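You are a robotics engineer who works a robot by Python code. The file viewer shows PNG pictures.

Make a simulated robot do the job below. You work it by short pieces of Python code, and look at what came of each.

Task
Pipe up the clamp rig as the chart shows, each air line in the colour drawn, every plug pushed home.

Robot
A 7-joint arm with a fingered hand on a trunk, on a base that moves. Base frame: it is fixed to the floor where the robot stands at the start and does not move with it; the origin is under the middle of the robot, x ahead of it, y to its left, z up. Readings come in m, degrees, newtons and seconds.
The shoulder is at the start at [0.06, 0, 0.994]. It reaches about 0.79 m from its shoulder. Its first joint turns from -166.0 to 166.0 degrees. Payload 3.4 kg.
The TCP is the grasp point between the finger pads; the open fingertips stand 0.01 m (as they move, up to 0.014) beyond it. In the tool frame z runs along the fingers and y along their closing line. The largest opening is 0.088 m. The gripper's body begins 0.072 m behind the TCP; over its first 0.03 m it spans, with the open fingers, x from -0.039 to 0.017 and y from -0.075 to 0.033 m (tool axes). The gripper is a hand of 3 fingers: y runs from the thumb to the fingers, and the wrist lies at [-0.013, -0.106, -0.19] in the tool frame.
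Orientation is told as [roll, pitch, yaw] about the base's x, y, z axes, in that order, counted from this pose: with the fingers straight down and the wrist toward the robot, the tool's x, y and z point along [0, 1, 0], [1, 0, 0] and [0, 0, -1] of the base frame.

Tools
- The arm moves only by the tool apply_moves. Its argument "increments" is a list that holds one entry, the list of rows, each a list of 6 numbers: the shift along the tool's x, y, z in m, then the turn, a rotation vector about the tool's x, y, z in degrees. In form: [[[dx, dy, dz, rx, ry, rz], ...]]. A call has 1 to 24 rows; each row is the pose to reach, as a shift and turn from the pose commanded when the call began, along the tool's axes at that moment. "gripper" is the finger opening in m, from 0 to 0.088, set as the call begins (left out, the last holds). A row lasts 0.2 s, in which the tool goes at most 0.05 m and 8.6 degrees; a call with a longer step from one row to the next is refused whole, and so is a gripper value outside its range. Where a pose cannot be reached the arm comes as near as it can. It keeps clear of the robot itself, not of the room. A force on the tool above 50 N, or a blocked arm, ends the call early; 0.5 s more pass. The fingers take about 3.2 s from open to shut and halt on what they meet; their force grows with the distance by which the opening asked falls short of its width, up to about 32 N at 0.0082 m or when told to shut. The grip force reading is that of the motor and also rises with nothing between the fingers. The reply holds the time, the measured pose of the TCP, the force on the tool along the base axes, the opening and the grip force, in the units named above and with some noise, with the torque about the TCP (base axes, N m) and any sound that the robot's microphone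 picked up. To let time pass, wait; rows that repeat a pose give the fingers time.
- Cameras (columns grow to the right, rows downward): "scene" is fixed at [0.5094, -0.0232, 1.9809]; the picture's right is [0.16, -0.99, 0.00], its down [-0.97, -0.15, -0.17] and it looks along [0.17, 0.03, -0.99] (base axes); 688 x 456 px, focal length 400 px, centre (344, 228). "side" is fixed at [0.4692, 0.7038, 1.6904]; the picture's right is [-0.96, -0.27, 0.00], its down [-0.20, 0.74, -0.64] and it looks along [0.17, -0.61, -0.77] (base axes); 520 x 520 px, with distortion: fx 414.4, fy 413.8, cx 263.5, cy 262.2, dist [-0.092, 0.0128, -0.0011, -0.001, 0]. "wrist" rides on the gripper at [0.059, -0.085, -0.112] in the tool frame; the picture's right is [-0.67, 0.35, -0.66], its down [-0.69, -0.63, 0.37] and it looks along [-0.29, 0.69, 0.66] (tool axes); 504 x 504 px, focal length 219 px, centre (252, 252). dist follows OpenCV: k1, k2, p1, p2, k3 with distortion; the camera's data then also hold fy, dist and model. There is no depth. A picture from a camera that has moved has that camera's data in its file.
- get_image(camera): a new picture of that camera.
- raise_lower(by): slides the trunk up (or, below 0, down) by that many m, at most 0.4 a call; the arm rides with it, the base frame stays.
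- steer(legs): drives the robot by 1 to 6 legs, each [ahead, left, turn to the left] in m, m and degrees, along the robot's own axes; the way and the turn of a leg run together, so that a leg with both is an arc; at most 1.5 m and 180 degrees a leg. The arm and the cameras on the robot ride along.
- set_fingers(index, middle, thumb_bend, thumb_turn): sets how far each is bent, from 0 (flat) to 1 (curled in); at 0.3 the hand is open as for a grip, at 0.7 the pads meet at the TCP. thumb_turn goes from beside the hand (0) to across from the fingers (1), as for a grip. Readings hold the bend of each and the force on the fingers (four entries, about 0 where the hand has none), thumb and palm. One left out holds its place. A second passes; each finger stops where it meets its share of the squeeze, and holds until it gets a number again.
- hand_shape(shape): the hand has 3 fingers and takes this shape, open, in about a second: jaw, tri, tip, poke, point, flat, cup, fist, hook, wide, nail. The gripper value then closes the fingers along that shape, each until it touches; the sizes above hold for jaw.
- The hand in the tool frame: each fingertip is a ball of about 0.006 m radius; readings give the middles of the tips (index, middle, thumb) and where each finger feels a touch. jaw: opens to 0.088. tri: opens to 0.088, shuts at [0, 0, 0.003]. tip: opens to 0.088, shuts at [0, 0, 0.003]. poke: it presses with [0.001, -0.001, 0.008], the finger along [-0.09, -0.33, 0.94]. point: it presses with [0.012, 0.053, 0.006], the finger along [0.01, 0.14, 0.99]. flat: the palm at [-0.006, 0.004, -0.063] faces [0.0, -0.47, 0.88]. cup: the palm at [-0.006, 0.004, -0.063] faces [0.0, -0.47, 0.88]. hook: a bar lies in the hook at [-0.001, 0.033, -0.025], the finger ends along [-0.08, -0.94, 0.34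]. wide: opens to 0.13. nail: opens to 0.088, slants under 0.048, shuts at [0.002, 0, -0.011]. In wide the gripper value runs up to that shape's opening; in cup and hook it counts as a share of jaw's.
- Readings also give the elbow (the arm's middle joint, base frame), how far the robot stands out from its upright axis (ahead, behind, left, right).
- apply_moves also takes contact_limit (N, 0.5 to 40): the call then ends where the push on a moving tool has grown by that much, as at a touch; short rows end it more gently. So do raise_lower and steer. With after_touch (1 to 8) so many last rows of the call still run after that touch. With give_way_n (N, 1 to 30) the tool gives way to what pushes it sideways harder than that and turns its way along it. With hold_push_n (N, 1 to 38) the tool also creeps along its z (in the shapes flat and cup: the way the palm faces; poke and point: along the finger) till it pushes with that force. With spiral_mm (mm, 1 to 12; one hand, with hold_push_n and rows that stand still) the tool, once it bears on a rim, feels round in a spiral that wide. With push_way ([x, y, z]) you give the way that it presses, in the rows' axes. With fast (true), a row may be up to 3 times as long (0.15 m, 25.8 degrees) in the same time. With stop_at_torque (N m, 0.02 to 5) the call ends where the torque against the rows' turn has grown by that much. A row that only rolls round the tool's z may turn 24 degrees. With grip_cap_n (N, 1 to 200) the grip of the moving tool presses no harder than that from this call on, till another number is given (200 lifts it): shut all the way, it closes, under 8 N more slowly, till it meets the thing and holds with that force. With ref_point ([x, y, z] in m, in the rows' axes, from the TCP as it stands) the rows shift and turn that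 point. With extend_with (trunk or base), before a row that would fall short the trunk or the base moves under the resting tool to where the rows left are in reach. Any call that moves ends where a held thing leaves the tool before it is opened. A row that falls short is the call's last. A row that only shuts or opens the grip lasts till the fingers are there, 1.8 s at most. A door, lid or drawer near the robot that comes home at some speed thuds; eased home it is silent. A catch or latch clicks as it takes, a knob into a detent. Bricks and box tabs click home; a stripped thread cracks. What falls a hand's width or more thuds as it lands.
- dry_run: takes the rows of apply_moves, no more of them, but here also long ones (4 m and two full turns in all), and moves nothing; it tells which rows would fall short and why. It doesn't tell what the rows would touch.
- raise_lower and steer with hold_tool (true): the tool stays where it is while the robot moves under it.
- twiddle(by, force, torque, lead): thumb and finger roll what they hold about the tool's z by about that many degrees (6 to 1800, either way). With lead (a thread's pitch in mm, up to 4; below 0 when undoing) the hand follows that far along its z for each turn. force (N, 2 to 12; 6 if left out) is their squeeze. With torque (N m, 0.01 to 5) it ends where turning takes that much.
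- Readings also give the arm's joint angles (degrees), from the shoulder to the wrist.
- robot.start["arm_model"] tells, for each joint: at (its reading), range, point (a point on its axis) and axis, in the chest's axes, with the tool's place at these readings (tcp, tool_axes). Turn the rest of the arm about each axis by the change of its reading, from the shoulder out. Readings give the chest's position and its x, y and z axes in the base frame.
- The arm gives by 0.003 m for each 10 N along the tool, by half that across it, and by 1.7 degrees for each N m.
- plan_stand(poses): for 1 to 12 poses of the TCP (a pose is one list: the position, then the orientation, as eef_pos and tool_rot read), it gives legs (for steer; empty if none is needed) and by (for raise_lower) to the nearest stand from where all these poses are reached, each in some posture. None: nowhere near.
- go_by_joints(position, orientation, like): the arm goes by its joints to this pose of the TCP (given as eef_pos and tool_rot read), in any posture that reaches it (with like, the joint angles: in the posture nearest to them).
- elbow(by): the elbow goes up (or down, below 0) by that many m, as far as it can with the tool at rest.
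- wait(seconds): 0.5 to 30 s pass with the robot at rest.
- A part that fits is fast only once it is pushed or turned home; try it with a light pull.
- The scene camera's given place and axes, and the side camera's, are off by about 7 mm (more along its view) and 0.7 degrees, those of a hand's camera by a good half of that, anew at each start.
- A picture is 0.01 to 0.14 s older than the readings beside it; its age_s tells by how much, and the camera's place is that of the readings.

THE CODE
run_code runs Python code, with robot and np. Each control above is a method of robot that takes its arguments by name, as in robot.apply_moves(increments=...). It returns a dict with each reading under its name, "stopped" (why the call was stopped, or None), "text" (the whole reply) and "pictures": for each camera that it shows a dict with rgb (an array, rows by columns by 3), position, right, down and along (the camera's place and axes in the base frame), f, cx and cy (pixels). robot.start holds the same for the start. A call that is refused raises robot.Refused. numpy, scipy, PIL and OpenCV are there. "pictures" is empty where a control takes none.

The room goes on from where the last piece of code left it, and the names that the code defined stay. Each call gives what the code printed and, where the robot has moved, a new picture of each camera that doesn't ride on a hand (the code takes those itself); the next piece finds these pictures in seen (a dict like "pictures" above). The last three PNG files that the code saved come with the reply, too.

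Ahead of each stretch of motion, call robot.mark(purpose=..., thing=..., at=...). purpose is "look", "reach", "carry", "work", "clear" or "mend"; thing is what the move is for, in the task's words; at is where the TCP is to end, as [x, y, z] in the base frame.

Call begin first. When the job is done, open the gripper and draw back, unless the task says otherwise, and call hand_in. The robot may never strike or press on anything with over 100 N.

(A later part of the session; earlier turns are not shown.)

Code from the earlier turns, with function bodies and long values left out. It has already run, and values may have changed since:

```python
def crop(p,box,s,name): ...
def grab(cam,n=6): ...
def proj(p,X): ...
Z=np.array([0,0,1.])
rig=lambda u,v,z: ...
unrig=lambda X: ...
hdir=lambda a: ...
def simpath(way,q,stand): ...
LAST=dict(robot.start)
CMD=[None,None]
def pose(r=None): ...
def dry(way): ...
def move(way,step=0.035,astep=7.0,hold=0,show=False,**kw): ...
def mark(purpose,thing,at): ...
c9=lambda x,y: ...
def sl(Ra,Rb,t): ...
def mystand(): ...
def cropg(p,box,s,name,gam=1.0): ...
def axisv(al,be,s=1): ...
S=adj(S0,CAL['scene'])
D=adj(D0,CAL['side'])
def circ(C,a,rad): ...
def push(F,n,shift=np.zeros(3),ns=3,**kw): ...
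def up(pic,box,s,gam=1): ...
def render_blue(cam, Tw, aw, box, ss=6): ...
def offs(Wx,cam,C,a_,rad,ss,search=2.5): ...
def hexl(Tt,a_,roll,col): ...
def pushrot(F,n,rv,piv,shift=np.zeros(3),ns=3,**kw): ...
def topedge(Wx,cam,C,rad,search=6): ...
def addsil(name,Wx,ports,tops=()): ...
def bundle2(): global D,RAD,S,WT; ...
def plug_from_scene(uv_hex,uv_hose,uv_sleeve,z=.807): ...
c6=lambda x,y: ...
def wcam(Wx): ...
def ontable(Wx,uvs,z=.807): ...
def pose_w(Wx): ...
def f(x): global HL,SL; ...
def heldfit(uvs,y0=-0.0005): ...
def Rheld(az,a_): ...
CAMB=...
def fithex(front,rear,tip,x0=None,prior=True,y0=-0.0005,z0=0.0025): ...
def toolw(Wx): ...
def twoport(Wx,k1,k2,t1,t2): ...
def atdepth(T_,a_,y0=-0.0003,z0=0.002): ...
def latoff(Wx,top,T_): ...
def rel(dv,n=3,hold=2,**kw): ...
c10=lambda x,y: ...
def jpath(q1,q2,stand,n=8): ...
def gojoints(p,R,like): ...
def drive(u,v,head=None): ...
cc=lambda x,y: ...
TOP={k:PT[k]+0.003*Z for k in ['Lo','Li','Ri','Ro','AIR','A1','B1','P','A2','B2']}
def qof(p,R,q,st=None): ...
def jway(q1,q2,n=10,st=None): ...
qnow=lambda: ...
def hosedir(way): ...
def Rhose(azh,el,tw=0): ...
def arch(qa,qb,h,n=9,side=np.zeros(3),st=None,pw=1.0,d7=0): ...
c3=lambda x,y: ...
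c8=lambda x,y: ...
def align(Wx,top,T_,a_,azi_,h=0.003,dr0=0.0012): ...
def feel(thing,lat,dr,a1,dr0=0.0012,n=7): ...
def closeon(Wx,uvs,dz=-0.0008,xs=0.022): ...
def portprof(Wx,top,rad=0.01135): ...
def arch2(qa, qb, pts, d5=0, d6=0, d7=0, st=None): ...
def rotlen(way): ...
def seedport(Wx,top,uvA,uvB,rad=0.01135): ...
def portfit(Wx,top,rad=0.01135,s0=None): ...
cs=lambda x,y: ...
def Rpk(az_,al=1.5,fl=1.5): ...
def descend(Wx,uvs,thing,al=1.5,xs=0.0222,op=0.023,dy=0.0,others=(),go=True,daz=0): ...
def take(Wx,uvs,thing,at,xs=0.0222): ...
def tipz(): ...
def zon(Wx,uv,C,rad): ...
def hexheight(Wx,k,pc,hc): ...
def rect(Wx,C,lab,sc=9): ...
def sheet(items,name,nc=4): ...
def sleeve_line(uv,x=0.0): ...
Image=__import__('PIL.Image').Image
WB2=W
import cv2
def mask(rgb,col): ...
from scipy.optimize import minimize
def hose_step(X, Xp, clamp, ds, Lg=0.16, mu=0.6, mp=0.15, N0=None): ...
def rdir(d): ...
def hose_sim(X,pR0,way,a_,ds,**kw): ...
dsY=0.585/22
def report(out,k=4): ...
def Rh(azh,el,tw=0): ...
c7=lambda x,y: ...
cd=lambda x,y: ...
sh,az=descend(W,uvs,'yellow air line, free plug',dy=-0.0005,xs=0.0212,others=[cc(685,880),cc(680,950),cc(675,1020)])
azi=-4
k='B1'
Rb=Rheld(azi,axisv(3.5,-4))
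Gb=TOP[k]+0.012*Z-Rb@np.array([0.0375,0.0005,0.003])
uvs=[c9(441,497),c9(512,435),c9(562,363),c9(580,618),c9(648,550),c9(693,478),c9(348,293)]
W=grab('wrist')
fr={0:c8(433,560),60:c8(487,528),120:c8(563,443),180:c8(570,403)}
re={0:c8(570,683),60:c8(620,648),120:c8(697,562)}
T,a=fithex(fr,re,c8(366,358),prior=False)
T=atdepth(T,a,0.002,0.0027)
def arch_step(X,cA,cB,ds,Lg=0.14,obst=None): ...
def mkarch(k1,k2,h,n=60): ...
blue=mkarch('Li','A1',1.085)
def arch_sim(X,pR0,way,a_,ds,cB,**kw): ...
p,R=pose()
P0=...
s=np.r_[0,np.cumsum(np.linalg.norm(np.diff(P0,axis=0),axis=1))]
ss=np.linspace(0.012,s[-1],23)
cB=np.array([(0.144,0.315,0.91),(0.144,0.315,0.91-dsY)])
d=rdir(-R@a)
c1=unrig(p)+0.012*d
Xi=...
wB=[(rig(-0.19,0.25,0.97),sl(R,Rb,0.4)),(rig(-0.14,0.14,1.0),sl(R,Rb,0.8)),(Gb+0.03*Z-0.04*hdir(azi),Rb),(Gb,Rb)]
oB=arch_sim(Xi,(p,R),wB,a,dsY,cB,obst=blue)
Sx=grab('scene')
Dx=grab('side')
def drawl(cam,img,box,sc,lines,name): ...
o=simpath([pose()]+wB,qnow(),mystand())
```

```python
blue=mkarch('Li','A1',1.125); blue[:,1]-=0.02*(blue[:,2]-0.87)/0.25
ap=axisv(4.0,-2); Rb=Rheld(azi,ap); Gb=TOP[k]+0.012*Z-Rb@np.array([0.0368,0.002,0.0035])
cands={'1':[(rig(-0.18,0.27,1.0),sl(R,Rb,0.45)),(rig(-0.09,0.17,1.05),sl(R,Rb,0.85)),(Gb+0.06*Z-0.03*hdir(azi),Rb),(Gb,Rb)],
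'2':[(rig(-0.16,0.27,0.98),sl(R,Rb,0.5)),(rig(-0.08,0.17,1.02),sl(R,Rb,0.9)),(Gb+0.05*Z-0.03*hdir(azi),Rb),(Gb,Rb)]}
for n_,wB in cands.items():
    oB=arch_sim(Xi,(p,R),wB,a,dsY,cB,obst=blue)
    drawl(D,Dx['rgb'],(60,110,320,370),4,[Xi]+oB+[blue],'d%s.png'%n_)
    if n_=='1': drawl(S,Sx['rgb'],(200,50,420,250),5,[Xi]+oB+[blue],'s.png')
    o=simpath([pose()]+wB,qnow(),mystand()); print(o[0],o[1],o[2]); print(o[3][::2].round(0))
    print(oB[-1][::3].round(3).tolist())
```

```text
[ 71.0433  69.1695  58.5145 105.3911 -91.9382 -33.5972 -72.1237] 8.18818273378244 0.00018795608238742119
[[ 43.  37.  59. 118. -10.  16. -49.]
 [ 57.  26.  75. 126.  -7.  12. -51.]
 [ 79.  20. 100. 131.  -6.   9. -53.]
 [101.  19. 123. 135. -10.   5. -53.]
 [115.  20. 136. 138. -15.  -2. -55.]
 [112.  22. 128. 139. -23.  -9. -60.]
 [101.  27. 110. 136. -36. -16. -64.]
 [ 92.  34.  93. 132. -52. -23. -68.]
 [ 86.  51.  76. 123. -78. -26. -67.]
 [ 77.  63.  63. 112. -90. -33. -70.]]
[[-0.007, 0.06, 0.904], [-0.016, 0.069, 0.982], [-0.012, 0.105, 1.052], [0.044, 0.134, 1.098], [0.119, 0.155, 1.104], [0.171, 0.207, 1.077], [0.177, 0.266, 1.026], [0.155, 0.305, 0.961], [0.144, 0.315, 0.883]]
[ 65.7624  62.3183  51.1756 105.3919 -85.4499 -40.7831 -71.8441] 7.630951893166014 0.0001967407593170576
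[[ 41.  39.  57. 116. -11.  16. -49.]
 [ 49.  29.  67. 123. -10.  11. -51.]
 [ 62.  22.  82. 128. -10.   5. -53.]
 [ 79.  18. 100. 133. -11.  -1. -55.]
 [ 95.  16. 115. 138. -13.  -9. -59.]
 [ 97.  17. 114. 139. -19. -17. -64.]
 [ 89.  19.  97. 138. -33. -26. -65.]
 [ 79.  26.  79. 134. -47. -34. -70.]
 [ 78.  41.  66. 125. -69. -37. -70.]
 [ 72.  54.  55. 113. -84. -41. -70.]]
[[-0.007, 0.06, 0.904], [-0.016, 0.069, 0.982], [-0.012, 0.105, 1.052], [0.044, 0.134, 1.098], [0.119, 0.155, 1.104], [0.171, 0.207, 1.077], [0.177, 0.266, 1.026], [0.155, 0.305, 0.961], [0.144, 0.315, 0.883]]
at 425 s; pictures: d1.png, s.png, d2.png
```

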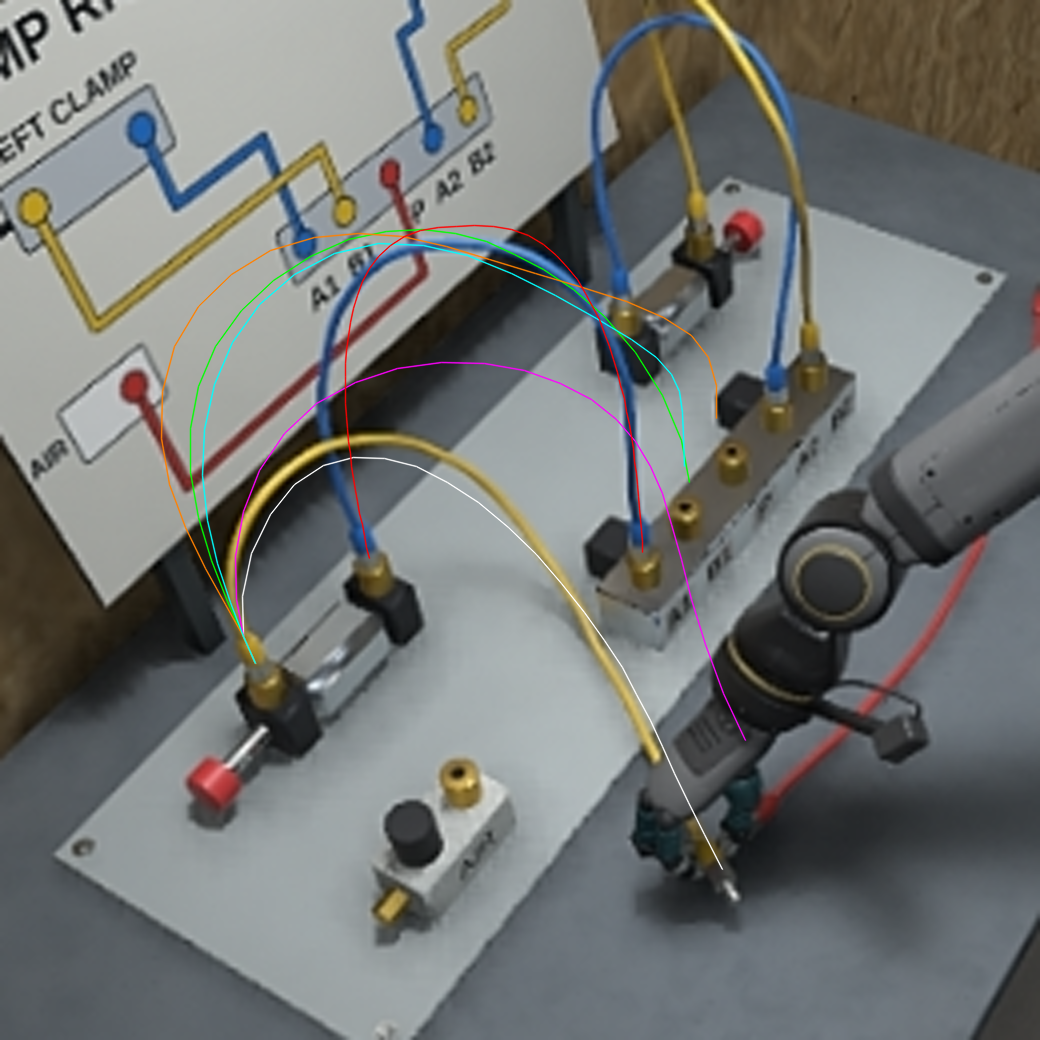

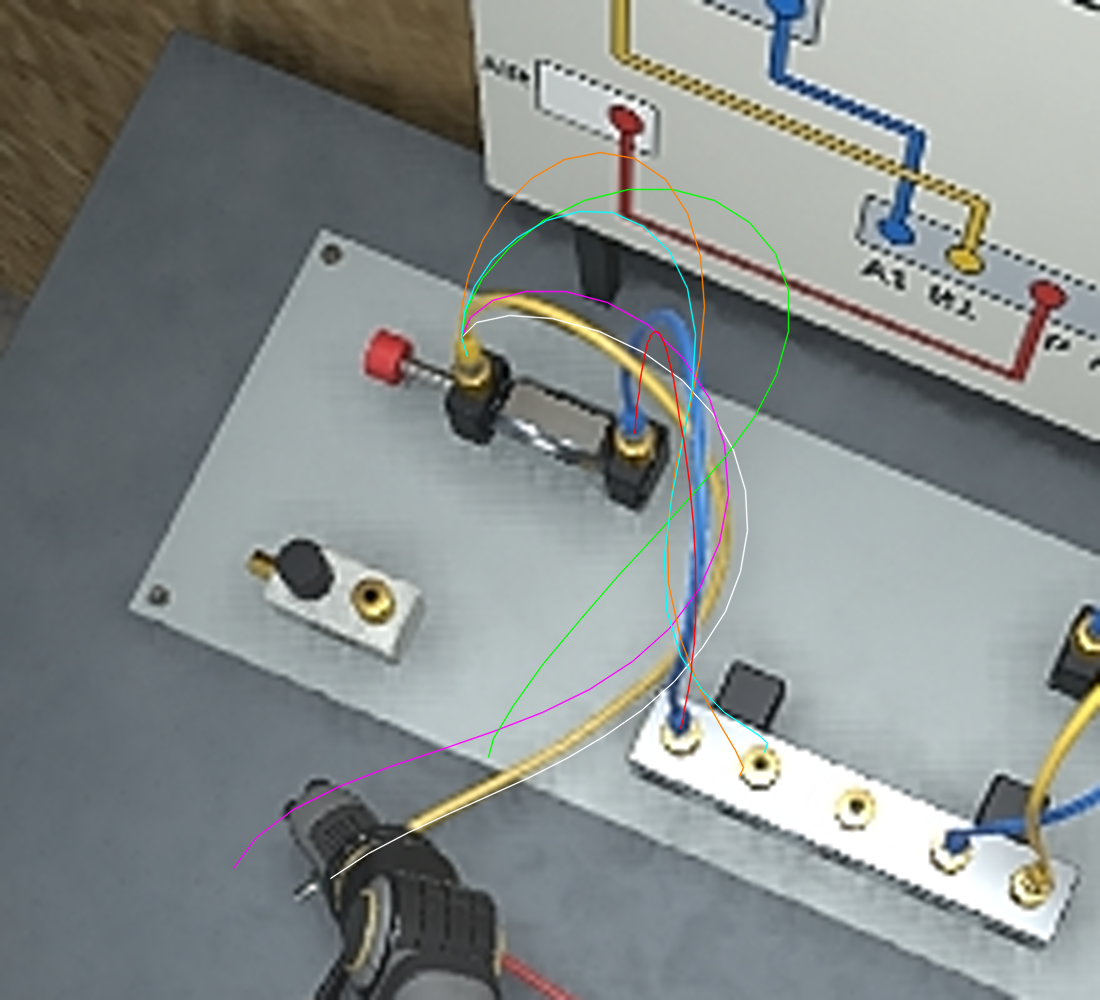

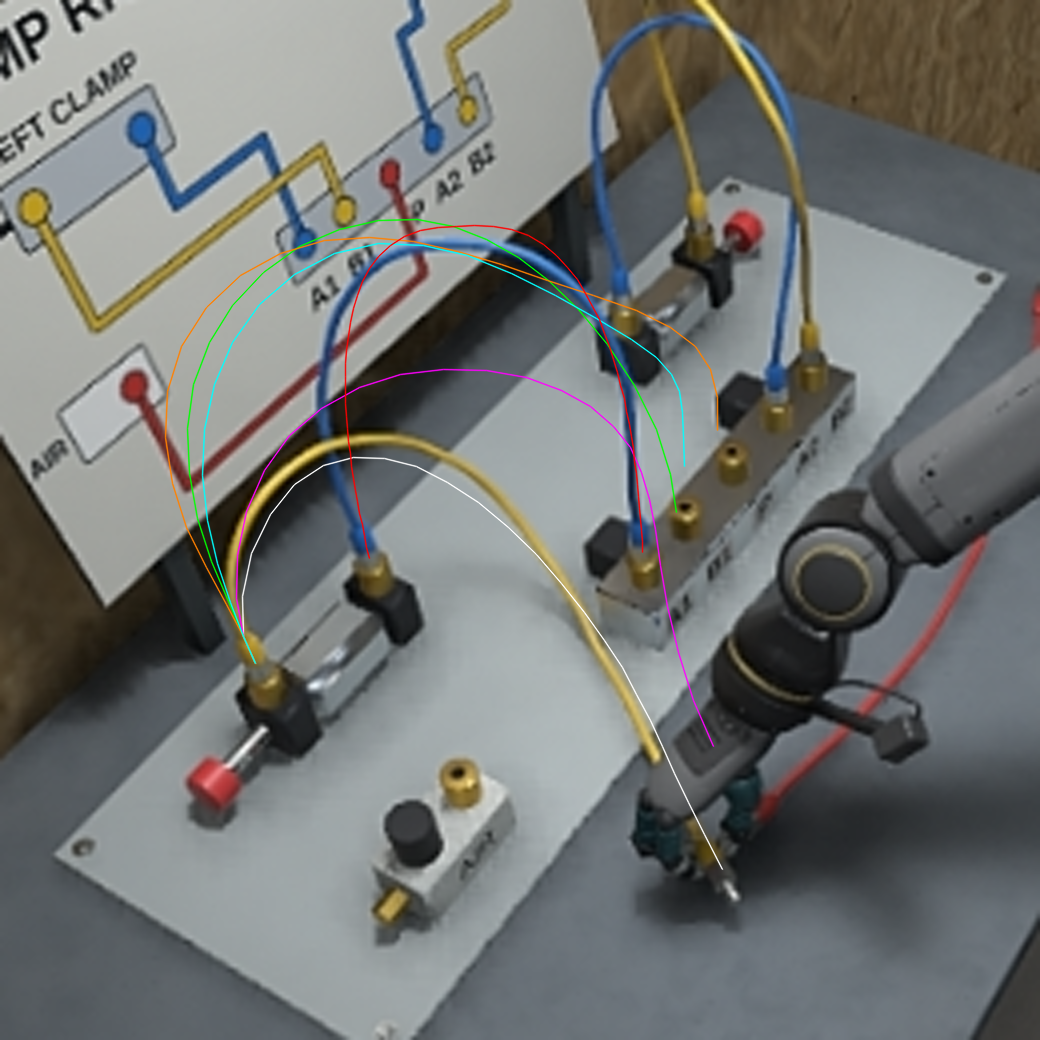

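```python
A_=unrig(TOP['Li']);B_=unrig(TOP['A1']); nb=np.array([-(A_-B_)[1],(A_-B_)[0],0]); nb/=np.linalg.norm(nb)
cands={'1':[(rig(-0.2,0.33,0.97),Rhose(-5,35)),(rig(-0.16,0.31,1.05),Rhose(-2,62)),(rig(-0.09,0.18,1.05),sl(Rhose(-2,62),Rb,0.7)),(Gb+0.06*Z-0.03*hdir(azi),Rb),(Gb,Rb)],
'2':[(rig(-0.21,0.30,0.99),Rhose(-12,35)),(rig(-0.17,0.27,1.07),Rhose(-5,60)),(rig(-0.09,0.16,1.06),sl(Rhose(-5,60),Rb,0.7)),(Gb+0.06*Z-0.03*hdir(azi),Rb),(Gb,Rb)]}
for n_,wB in cands.items():
    oB=arch_sim(Xi,(p,R),wB,a,dsY,cB,obst=blue)
    for X in oB:
        s_=(X-A_)@nb; i=np.argmin(np.where(X[:,0]>0.0,s_,9)); print('min side',s_[i].round(3),X[i].round(3))
    drawl(S,Sx['rgb'],(180,50,400,250),5,[Xi]+oB+[blue],'s%s.png'%n_)
    o=simpath([pose()]+wB,qnow(),mystand()); print(o[0],o[1],o[2]); print(o[3][::2].round(0))
```

```text
min side -0.028 [0.128 0.165 0.96 ]
min side -0.028 [0.135 0.17  1.043]
min side -0.072 [0.165 0.136 1.077]
min side -0.04 [0.155 0.169 1.104]
min side -0.032 [0.141 0.169 1.099]
[ 66.2042  62.8139  51.768  105.3882 -85.9092 -40.2422 -71.9043] 9.58442388445664 0.0001910862366034447
[[ 39.  39.  57. 117. -11.  15. -49.]
 [ 43.  31.  65. 124. -11.  11. -50.]
 [ 50.  24.  77. 128. -11.   8. -53.]
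 [ 63.  21.  92. 131. -13.   7. -56.]
 [ 78.  21. 109. 133. -16.   6. -59.]
 [ 95.  20. 126. 134. -20.   2. -59.]
 [104.  20. 132. 135. -24.  -5. -63.]
 [103.  19. 123. 137. -32. -18. -66.]
 [ 93.  24.  96. 135. -53. -30. -63.]
 [ 84.  34.  75. 127. -70. -35. -63.]
 [ 76.  49.  60. 117. -83. -40. -66.]
 [ 66.  63.  52. 105. -86. -40. -72.]]
min side -0.032 [0.109 0.148 0.967]
min side -0.03 [0.119 0.157 1.059]
min side -0.081 [0.173 0.131 1.067]
min side -0.04 [0.155 0.169 1.104]
min side -0.032 [0.141 0.169 1.099]
[ 73.2209  72.7575  61.7733 105.394  -95.62   -30.0519 -71.6895] 4.615824305236401 0.00018497813703939803
[[ 41.  38.  58. 118. -10.  15. -49.]
 [ 51.  26.  72. 127.  -9.  11. -50.]
 [ 72.  19.  97. 132.  -8.  10. -53.]
 [ 95.  20. 123. 135. -13.  10. -53.]
 [110.  23. 139. 137. -20.   8. -52.]
 [115.  27. 142. 137. -26.   6. -56.]
 [114.  28. 135. 138. -32.  -4. -63.]
 [ 99.  35. 106. 135. -50. -16. -69.]
 [ 91.  49.  87. 128. -72. -20. -70.]
 [ 84.  61.  72. 117. -91. -27. -67.]
 [ 73.  73.  62. 105. -96. -30. -72.]]
at 425 s; pictures: s1.png, s2.png
```

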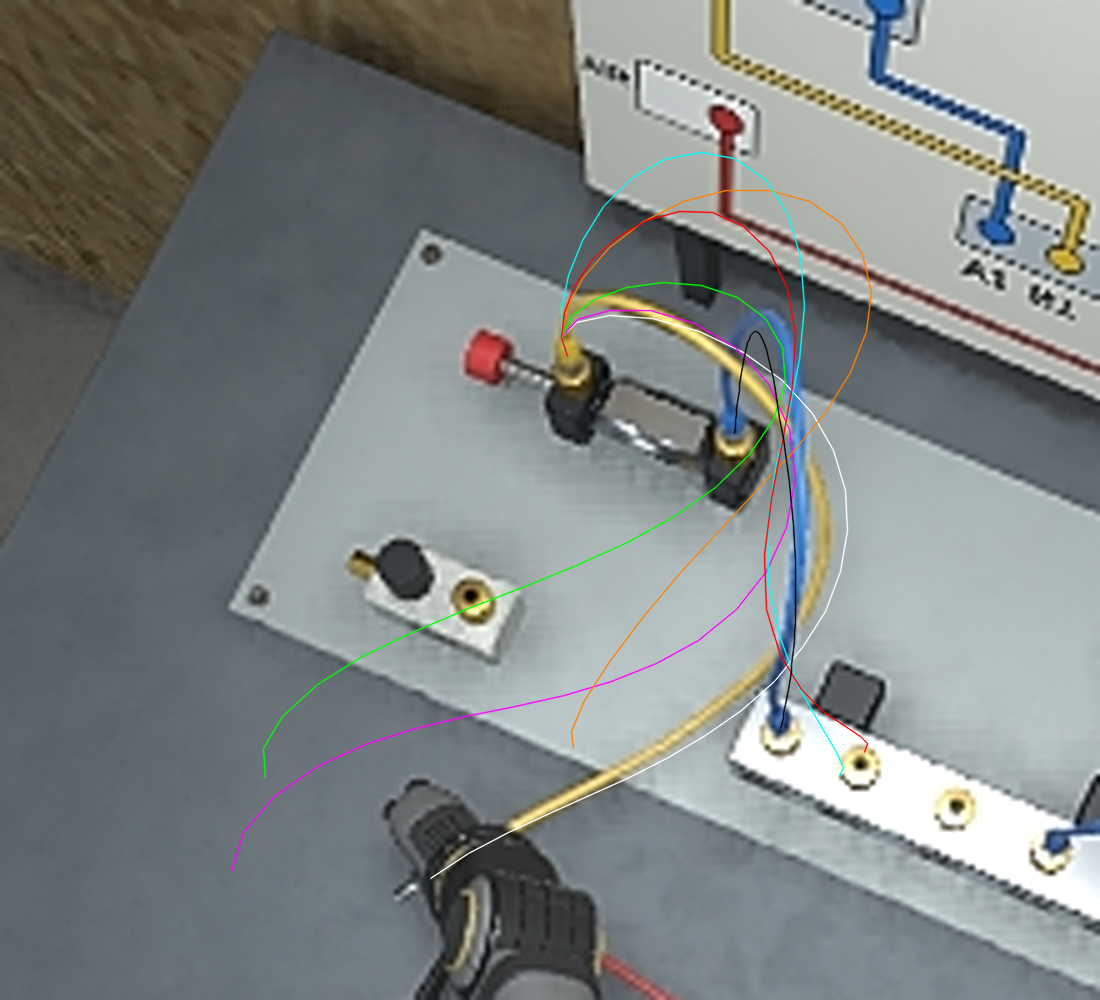

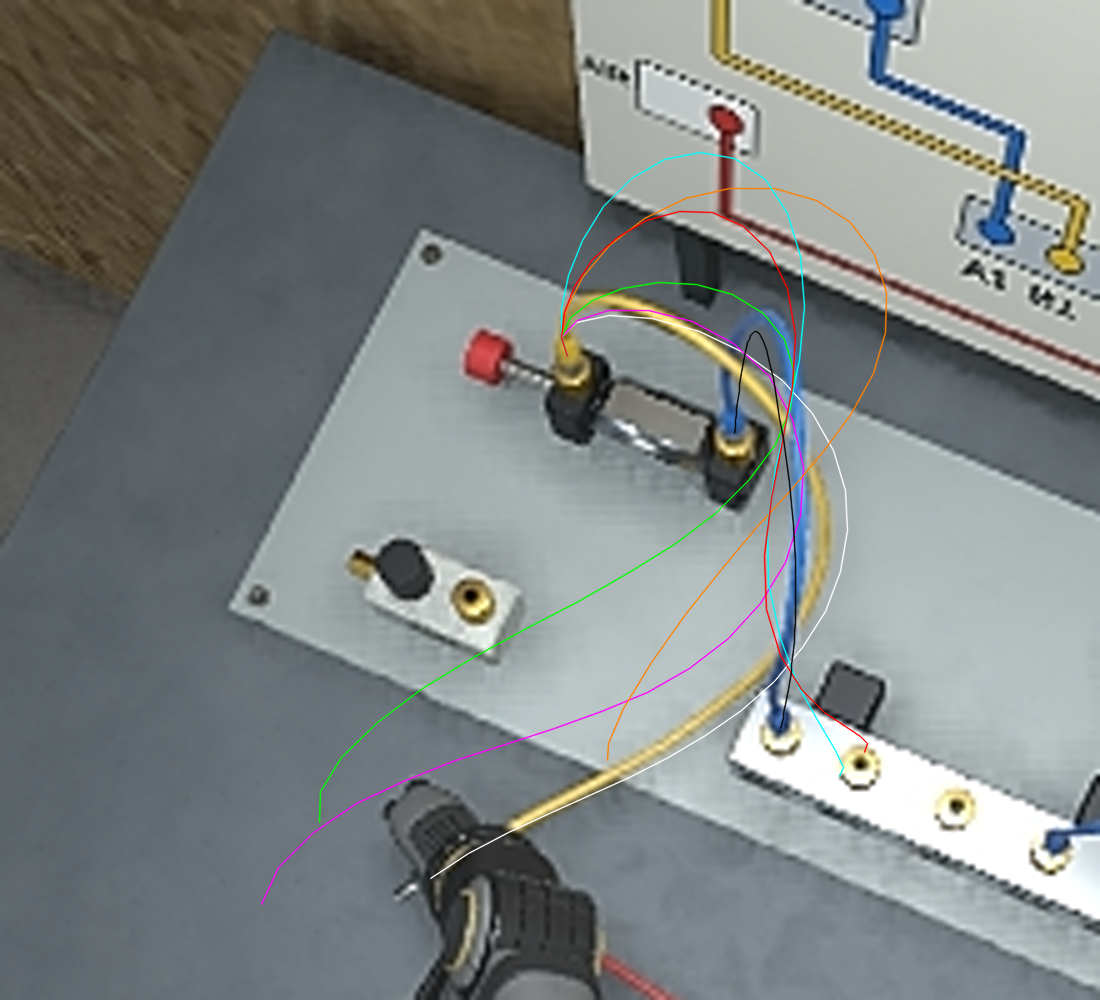

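```python
p,R=pose()
wB=[(rig(-0.19,0.28,1.02),sl(R,Rb,0.45)),(rig(-0.10,0.18,1.07),sl(R,Rb,0.88)),(Gb+0.05*Z-0.035*hdir(azi),Rb),(Gb+0.008*Z,Rb)]
o=simpath([pose()]+wB,qnow(),mystand()); print(o[0],o[1],o[2]); print(o[3][::2].round(0))
print(dry(wB[:3])['text'][:80])
assert o[2]<0.002 and o[3][:,3].max()<144 and o[0][1]<78
mark('carry','yellow air line, free plug to B1',Gb)
r=move(wB,step=0.028,astep=5.5,grip_cap_n=15,hold=1)
print(r['fingertips'],r['touch'])
Sx=grab('scene'); crop(Sx,(200,60,520,300),4,'s.png')
Dx=grab('side'); crop(Dx,(80,110,340,370),4,'d.png')
W=grab('wrist'); cropg(W,(150,205,280,335),9,'a.png',0.8)
```

```text
[ 63.1294  57.9374  47.7983 105.8824 -82.4252 -43.9826 -70.415 ] 0.0 0.0007171981691200384
[[ 43.  36.  59. 118.  -9.  16. -48.]
 [ 59.  24.  79. 126.  -5.  13. -50.]
 [ 87.  19. 110. 131.  -5.  12. -51.]
 [110.  20. 134. 134. -13.   9. -47.]
 [123.  22. 147. 138. -22.   2. -44.]
 [124.  23. 144. 139. -26.  -5. -51.]
 [116.  24. 129. 138. -38. -14. -54.]
 [108.  21. 110. 135. -52. -27. -54.]
 [ 85.  20.  75. 130. -64. -42. -55.]
 [ 73.  42.  56. 120. -77. -44. -66.]
 [ 63.  58.  48. 106. -82. -44. -70.]]
every row is in reach
fingertips at the last pose, as now bent (base frame): [[0
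t 431.9 stop None rig [-0.008   0.0581  0.9257] rot [-86.1, -1.9, 71.1] F [0.8, 0.1, -0.6] w 0.0095 gf 15.5 ff [9.0, 3.9, 0.0, 0.0, 12.7, 0.0] q [66.6, 61.7, 52.3, 105.8, -85.7, -39.9, -71.1]
   off cmd [-0.0008 -0.0007 -0.0011] [-0.1269 -0.0623 -0.0884]
[[0.0042, 0.0118, 0.0039], [-0.0088, 0.0096, 0.0029], [0.0003, -0.0089, 0.0023]] [[0.0049, 0.0085, 0.0026], [-0.0075, 0.007, 0.0028], [0.0008, -0.0049, 0.002]]
at 432 s; pictures: scene, side, s.png, d.png, a.png
```

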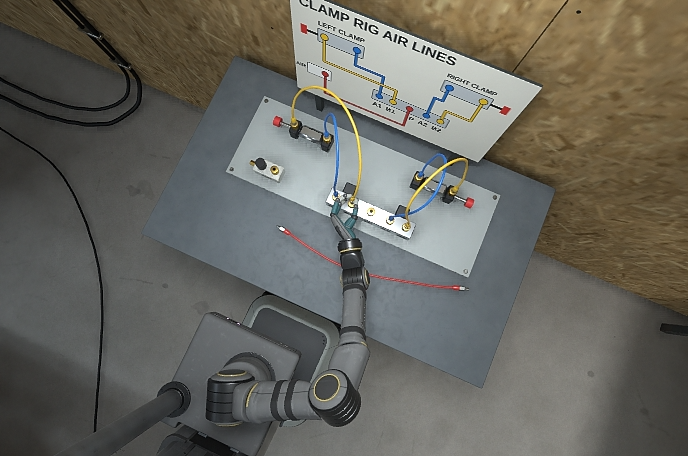

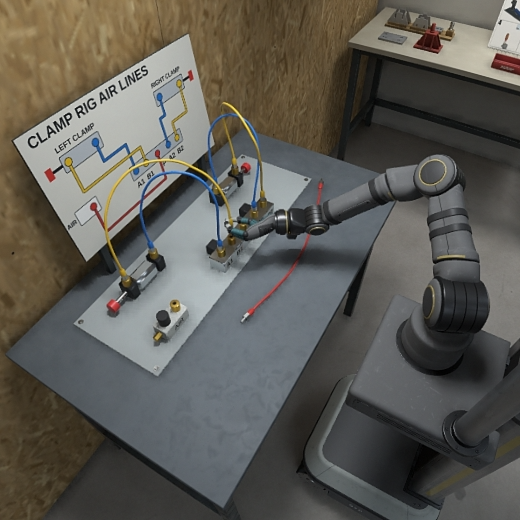

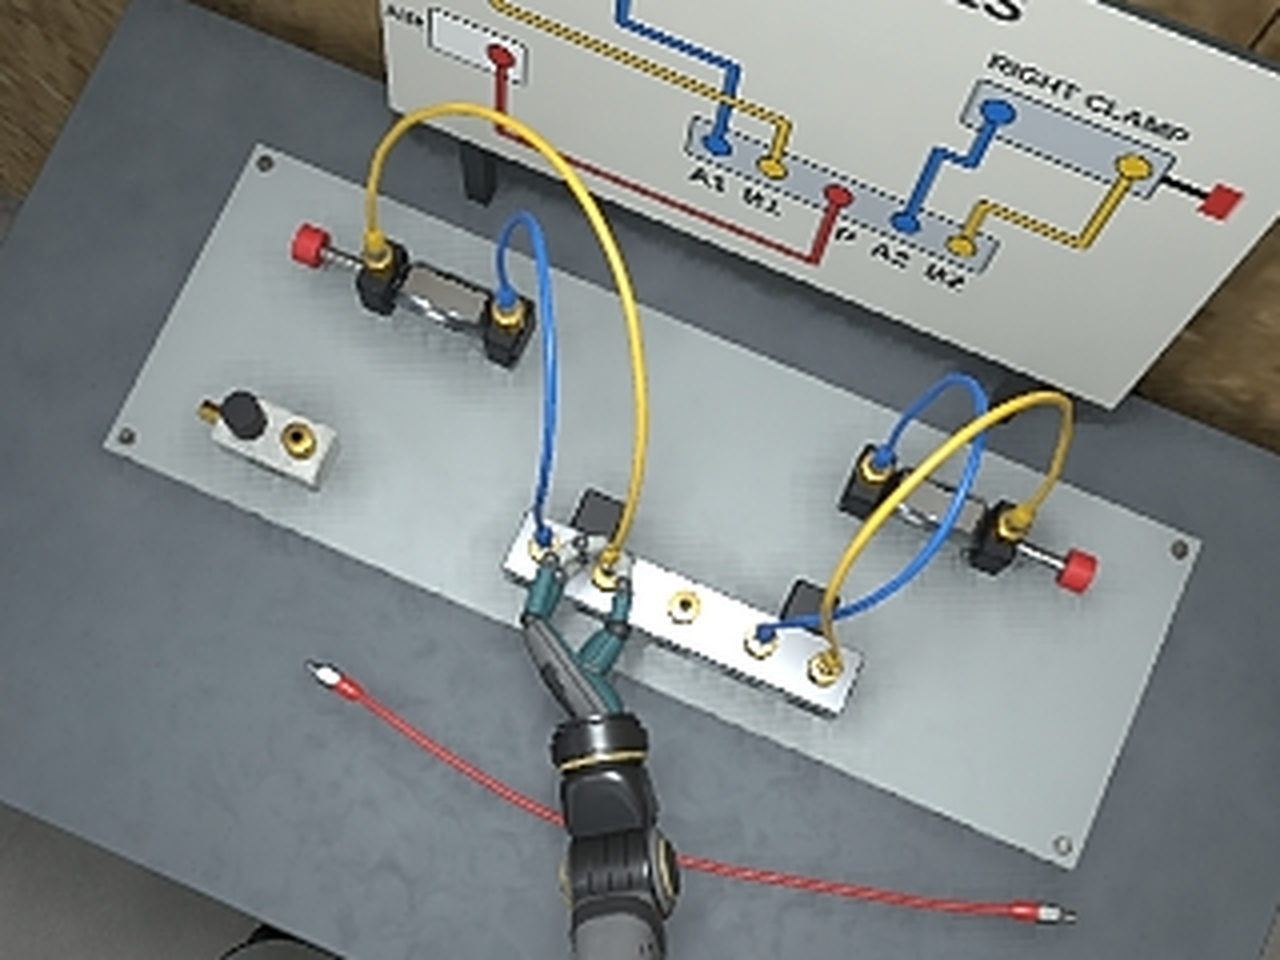

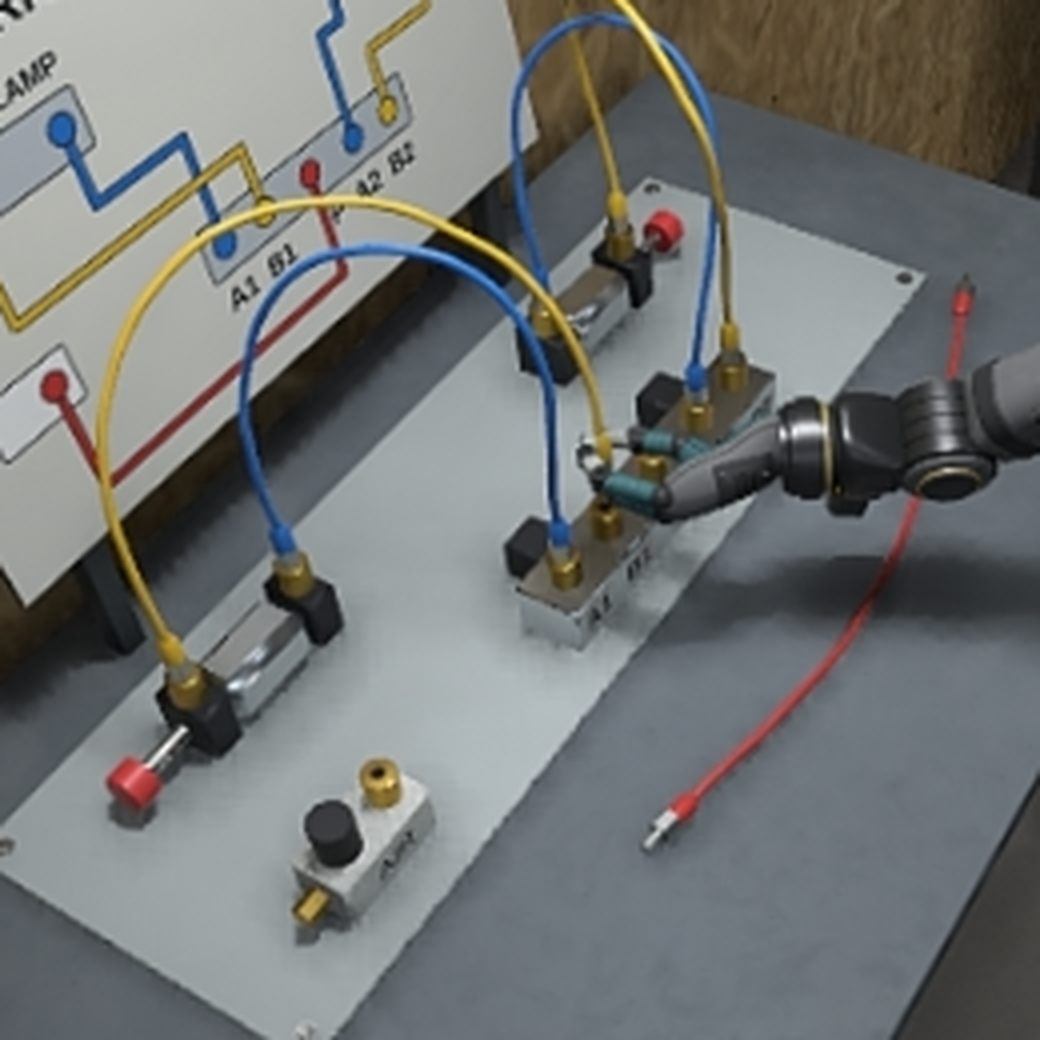

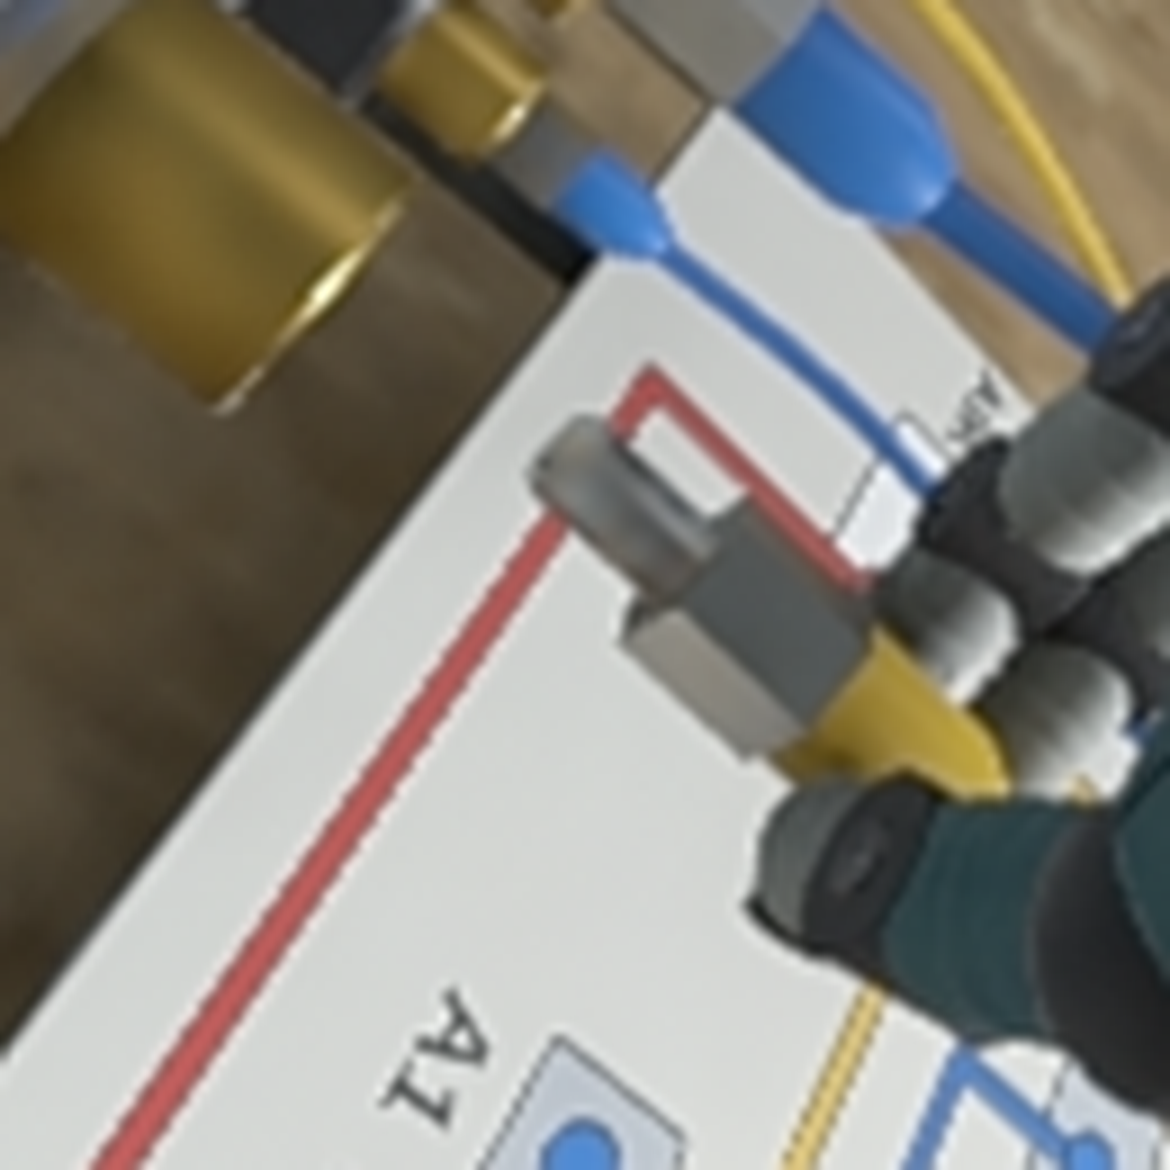

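```python
fr={-60:c7(628,607),0:c7(620,642),60:c7(672,603),180:c7(748,497)}
re={0:c7(745,757),60:c7(803,722),120:c7(870,645)}
T,a=fithex(fr,re,c7(552,443),prior=False)
T=atdepth(T,a,0.0018,0.0024); print(T,a)
top=seedport(W,TOP[k],c7(413,187),c7(218,418)); off=top-TOP[k]; print(unrig(top),off)
lat,dr,a1=latoff(W,top,T); print(lat,dr,a1)
for k2 in ('A1','P'):
    try: print(twoport(W,k,k2,top,TOP[k2]+off))
    except Exception as e: print(k2,e)
cropg(W,(0,0,504,504),2,'c.png',0.8)
sheet([(W,TOP['A1']+off,'A1'),(WB2,TOP['B2'],'B2')],'b.png')
```

```text
tip [0.0349 0.0085 0.0079] at x=0 [0.     0.0068 0.0052] al 4.4 be 2.8 rms 0.7
[0.0358 0.0051 0.0036] [0.9959 0.0484 0.0765]
range by corners 0.15703325782573435 nominal 0.1494893852954927
[-0.006   0.0619  0.87  ] [ 0.0001 -0.0004  0.    ]
tip [-0.0067  0.0648  0.8896] left of port by 1.99 mm range tip 0.1505 port(by width) 0.1505 [0.85 3.91]
0.0019860837961030303 -5.935699298770247e-05 32.43772653389346
B1 by pair [-0.0046  0.0638] by width [-0.0056  0.0632  0.87  ] A1 [-0.0031  0.1152  0.87  ] dia 0.022875224164819196 0.022452567877210127 [0.85 3.91 2.16 1.39]
[ 0.7597 -0.0037  0.87  ]
B1 by pair [-0.0062  0.0628] by width [-0.0056  0.0632  0.87  ] P [-0.0079  0.0026  0.87  ] dia 0.02259801614682261 0.022987257614916844 [0.85 3.91 2.41 1.93]
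[ 0.758  -0.0042  0.87  ]
at 432 s; pictures: c.png, b.png
```

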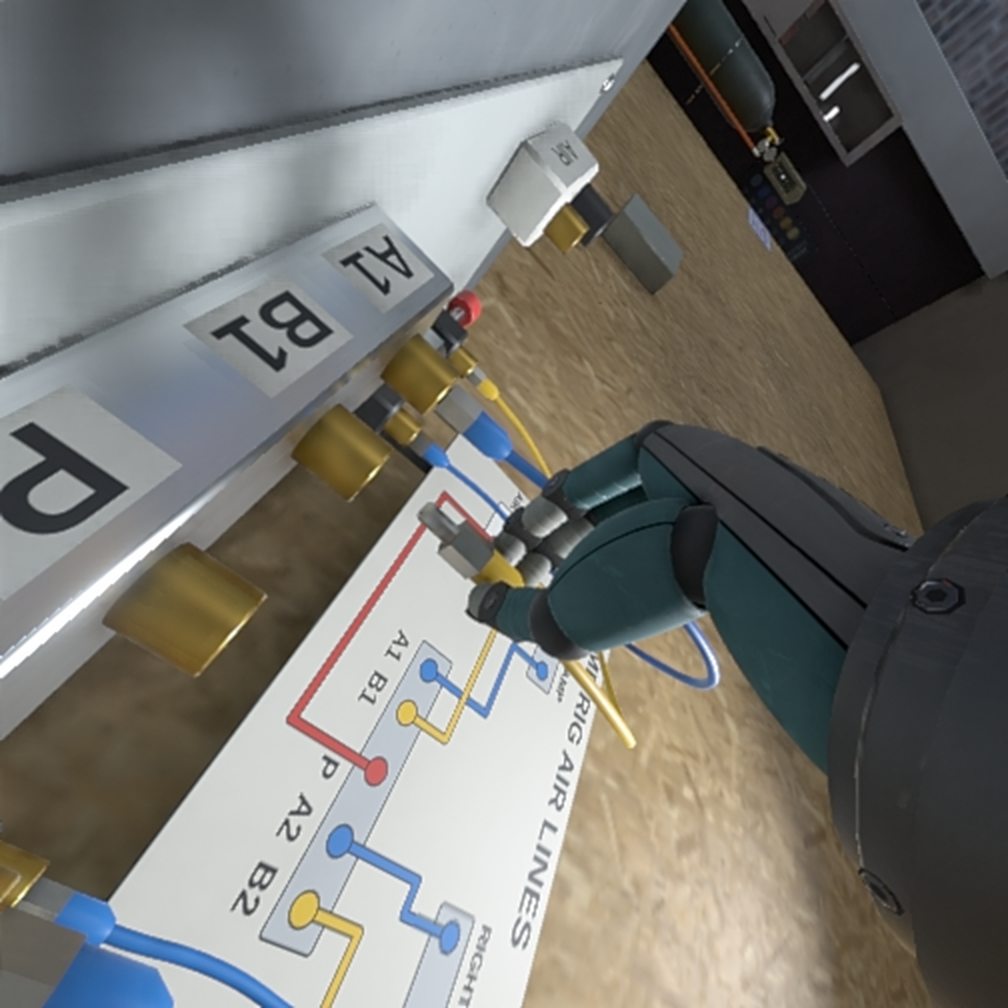

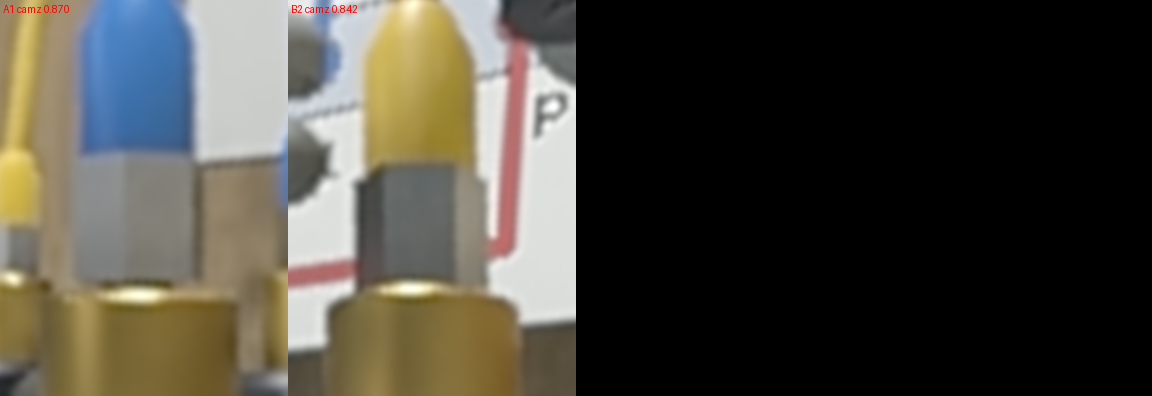

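```python
Gi,Ri_=align(W,top,T,a,azi,dr0=0.001)
r=move([(Gi,Ri_)],step=0.005,astep=2.5,hold=1)
print(r['fingertips'],r['touch'])
W=grab('wrist'); cropg(W,(170,215,300,345),9,'a.png',0.8)
lat,dr,a1=latoff(W,top,T); print(lat,dr,a1)
for k2 in ('A1','P'): print(twoport(W,k,k2,top,TOP[k2]+off))
p,R=pose(); c=unrig(p+CAMB@R.T); print(c.min(0),c.max(0))
```

```text
t 433.3 stop None rig [-0.0042  0.0605  0.9108] rot [-85.5, 2.3, 71.5] F [0.0, -0.3, -0.7] w 0.0095 gf 14.8 ff [9.0, 3.8, 0.0, 0.0, 12.7, 0.1] q [64.5, 62.1, 50.6, 104.6, -86.1, -38.1, -73.8]
   off cmd [ 0.0017 -0.0004  0.0016] [ 0.4857 -0.0478 -0.0427]
[[0.0042, 0.0118, 0.0039], [-0.0088, 0.0096, 0.0029], [0.0003, -0.0089, 0.0023]] [[0.0047, 0.0091, 0.0026], [-0.0074, 0.007, 0.0029], [0.0007, -0.0047, 0.0017]]
tip [-0.0045  0.0649  0.8747] left of port by 0.26 mm range tip 0.1513 port(by width) 0.1497 [0.67 1.97]
0.00026251591130810326 0.001588645309837211 33.93108735693898
B1 by pair [-0.0063  0.0634] by width [-0.0056  0.0638  0.87  ] A1 [-0.0047  0.1148  0.87  ] dia 0.022575489703693004 0.022434953811242712 [0.67 1.97 3.46 1.21]
[ 0.758  -0.0037  0.87  ]
B1 by pair [-0.0068  0.063 ] by width [-0.0056  0.0638  0.87  ] P [-0.0047  0.0035  0.87  ] dia 0.02247794126348911 0.022288436722282718 [0.67 1.97 1.83 1.49]
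[ 0.7574 -0.0039  0.87  ]
[-0.1571 -0.0489  0.8433] [-0.1173 -0.0088  0.8791]
at 433 s; pictures: scene, side, a.png
```

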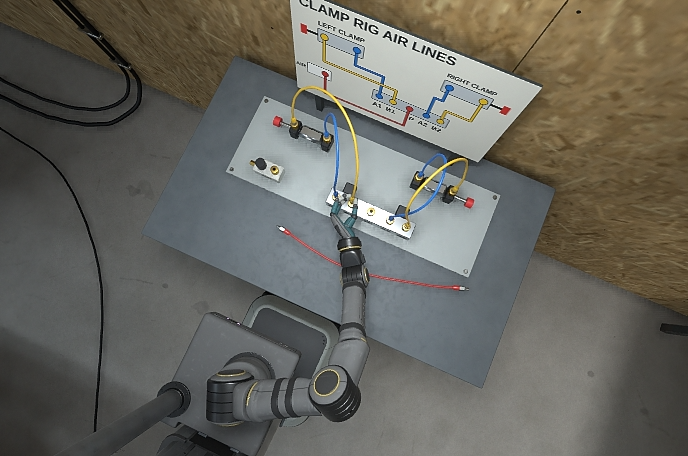

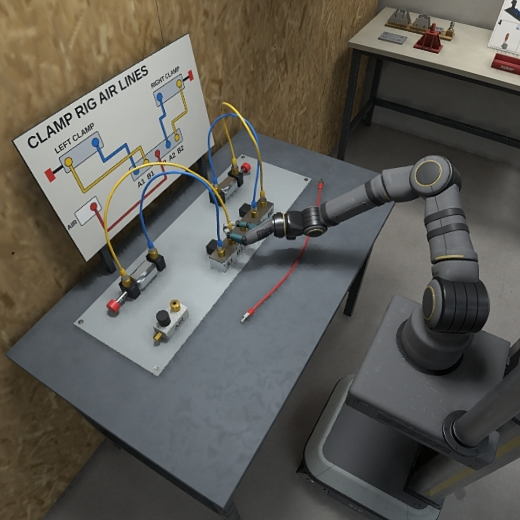

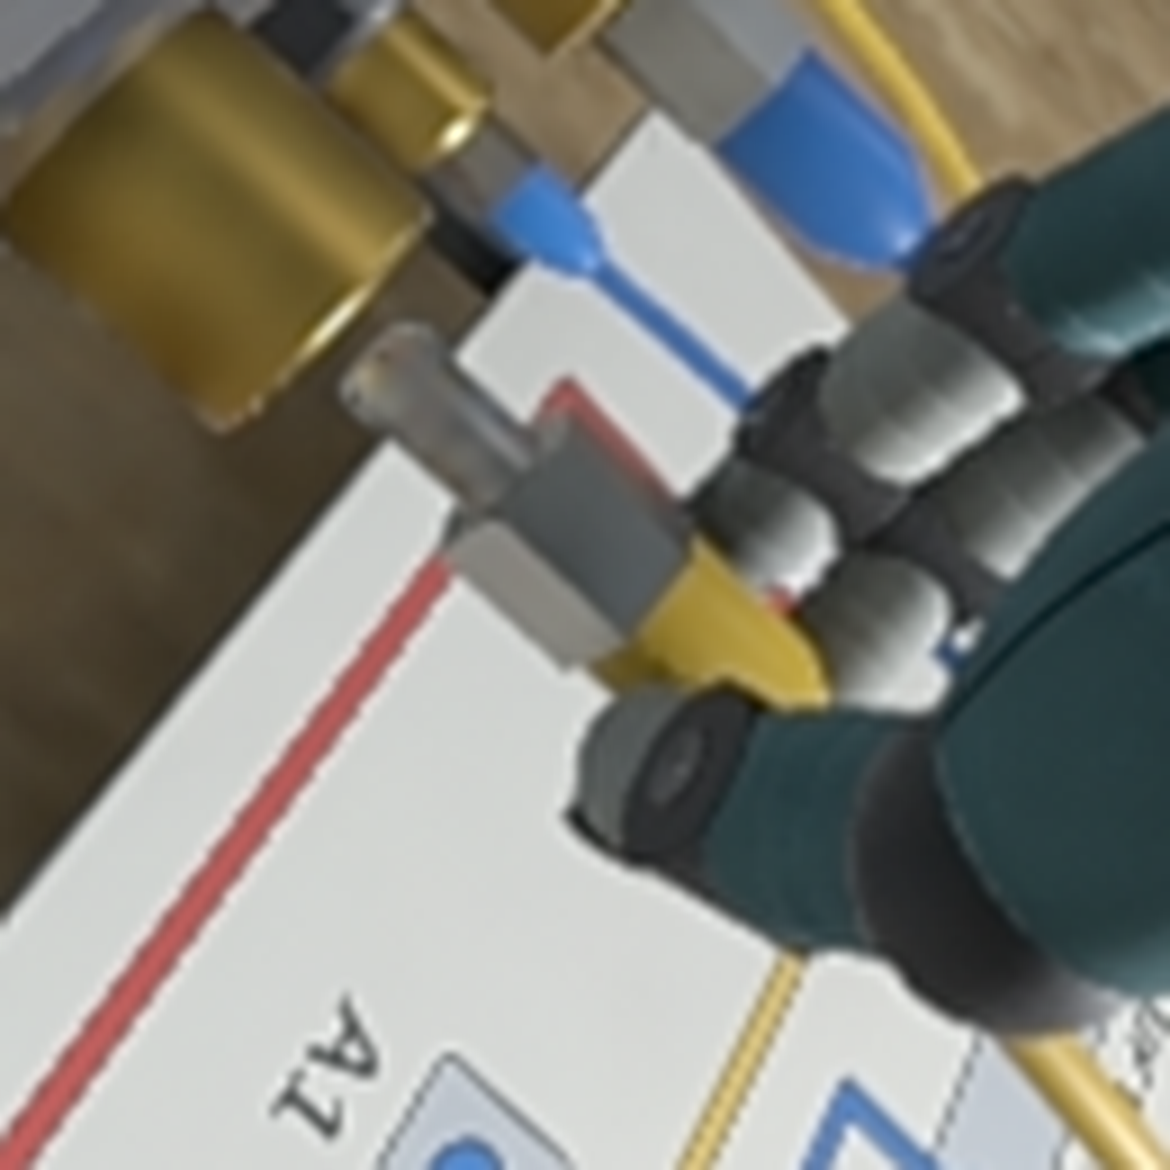

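```python
r=feel('yellow air line plug into B1',lat,0.0012,a1,dr0=0,n=9)
if tipz()<top[2]-0.0025:
    p,R=pose()
    r=pushrot(23,12,np.radians(1.5)*hdir(a1+90),p+R@(T*0.5),grip_cap_n=28)
    print('tipz',tipz(), r['torque'],[l for l in r['text'].split('\n') if 'heard' in l])
W=grab('wrist'); cropg(W,(170,215,300,345),9,'a.png',0.8)
sheet([(W,top,'B1'),(WB2,TOP['B2'],'B2')],'b.png')
p,R=pose(); c=unrig(p+CAMB@R.T); print(c.min(0),c.max(0))
```

```text
t 435.3 stop None rig [-0.0054  0.0587  0.9023] rot [-85.6, 2.3, 71.5] F [0.9, -0.2, 2.7] w 0.0095 gf 14.9 ff [8.9, 5.0, 0.0, 0.0, 13.0, 0.0] q [64.2, 63.2, 49.9, 104.2, -86.3, -38.6, -74.6]
  meanF [0.15, -0.02, 1.07] touch [[0.0036, 0.0096, 0.0033], [-0.0066, 0.0069, 0.0034], [0.0017, -0.0045, 0.0021]] | []
sank 0.008500000000000063
tip z 0.8663094834401566
t 438.0 stop None rig [-0.0062  0.0612  0.8937] rot [-84.9, 2.8, 71.9] F [0.1, 2.2, 20.9] w 0.0063 gf 28.4 ff [17.4, 13.3, 0.0, 0.0, 27.0, 0.0] q [63.0, 63.9, 48.7, 103.1, -87.0, -38.5, -74.1]
  meanF [0.58, 1.72, 17.9] touch [[0.0049, 0.0091, 0.0029], [-0.0104, 0.0094, 0.0038], [-0.0042, -0.0036, 0.0019]] | []
tip z 0.857660043446653
tipz 0.857660043446653 [0.14, -0.1, -0.02] []
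[-0.1592 -0.0494  0.8285] [-0.1193 -0.0093  0.864 ]
at 438 s; pictures: scene, side, a.png, b.png
```

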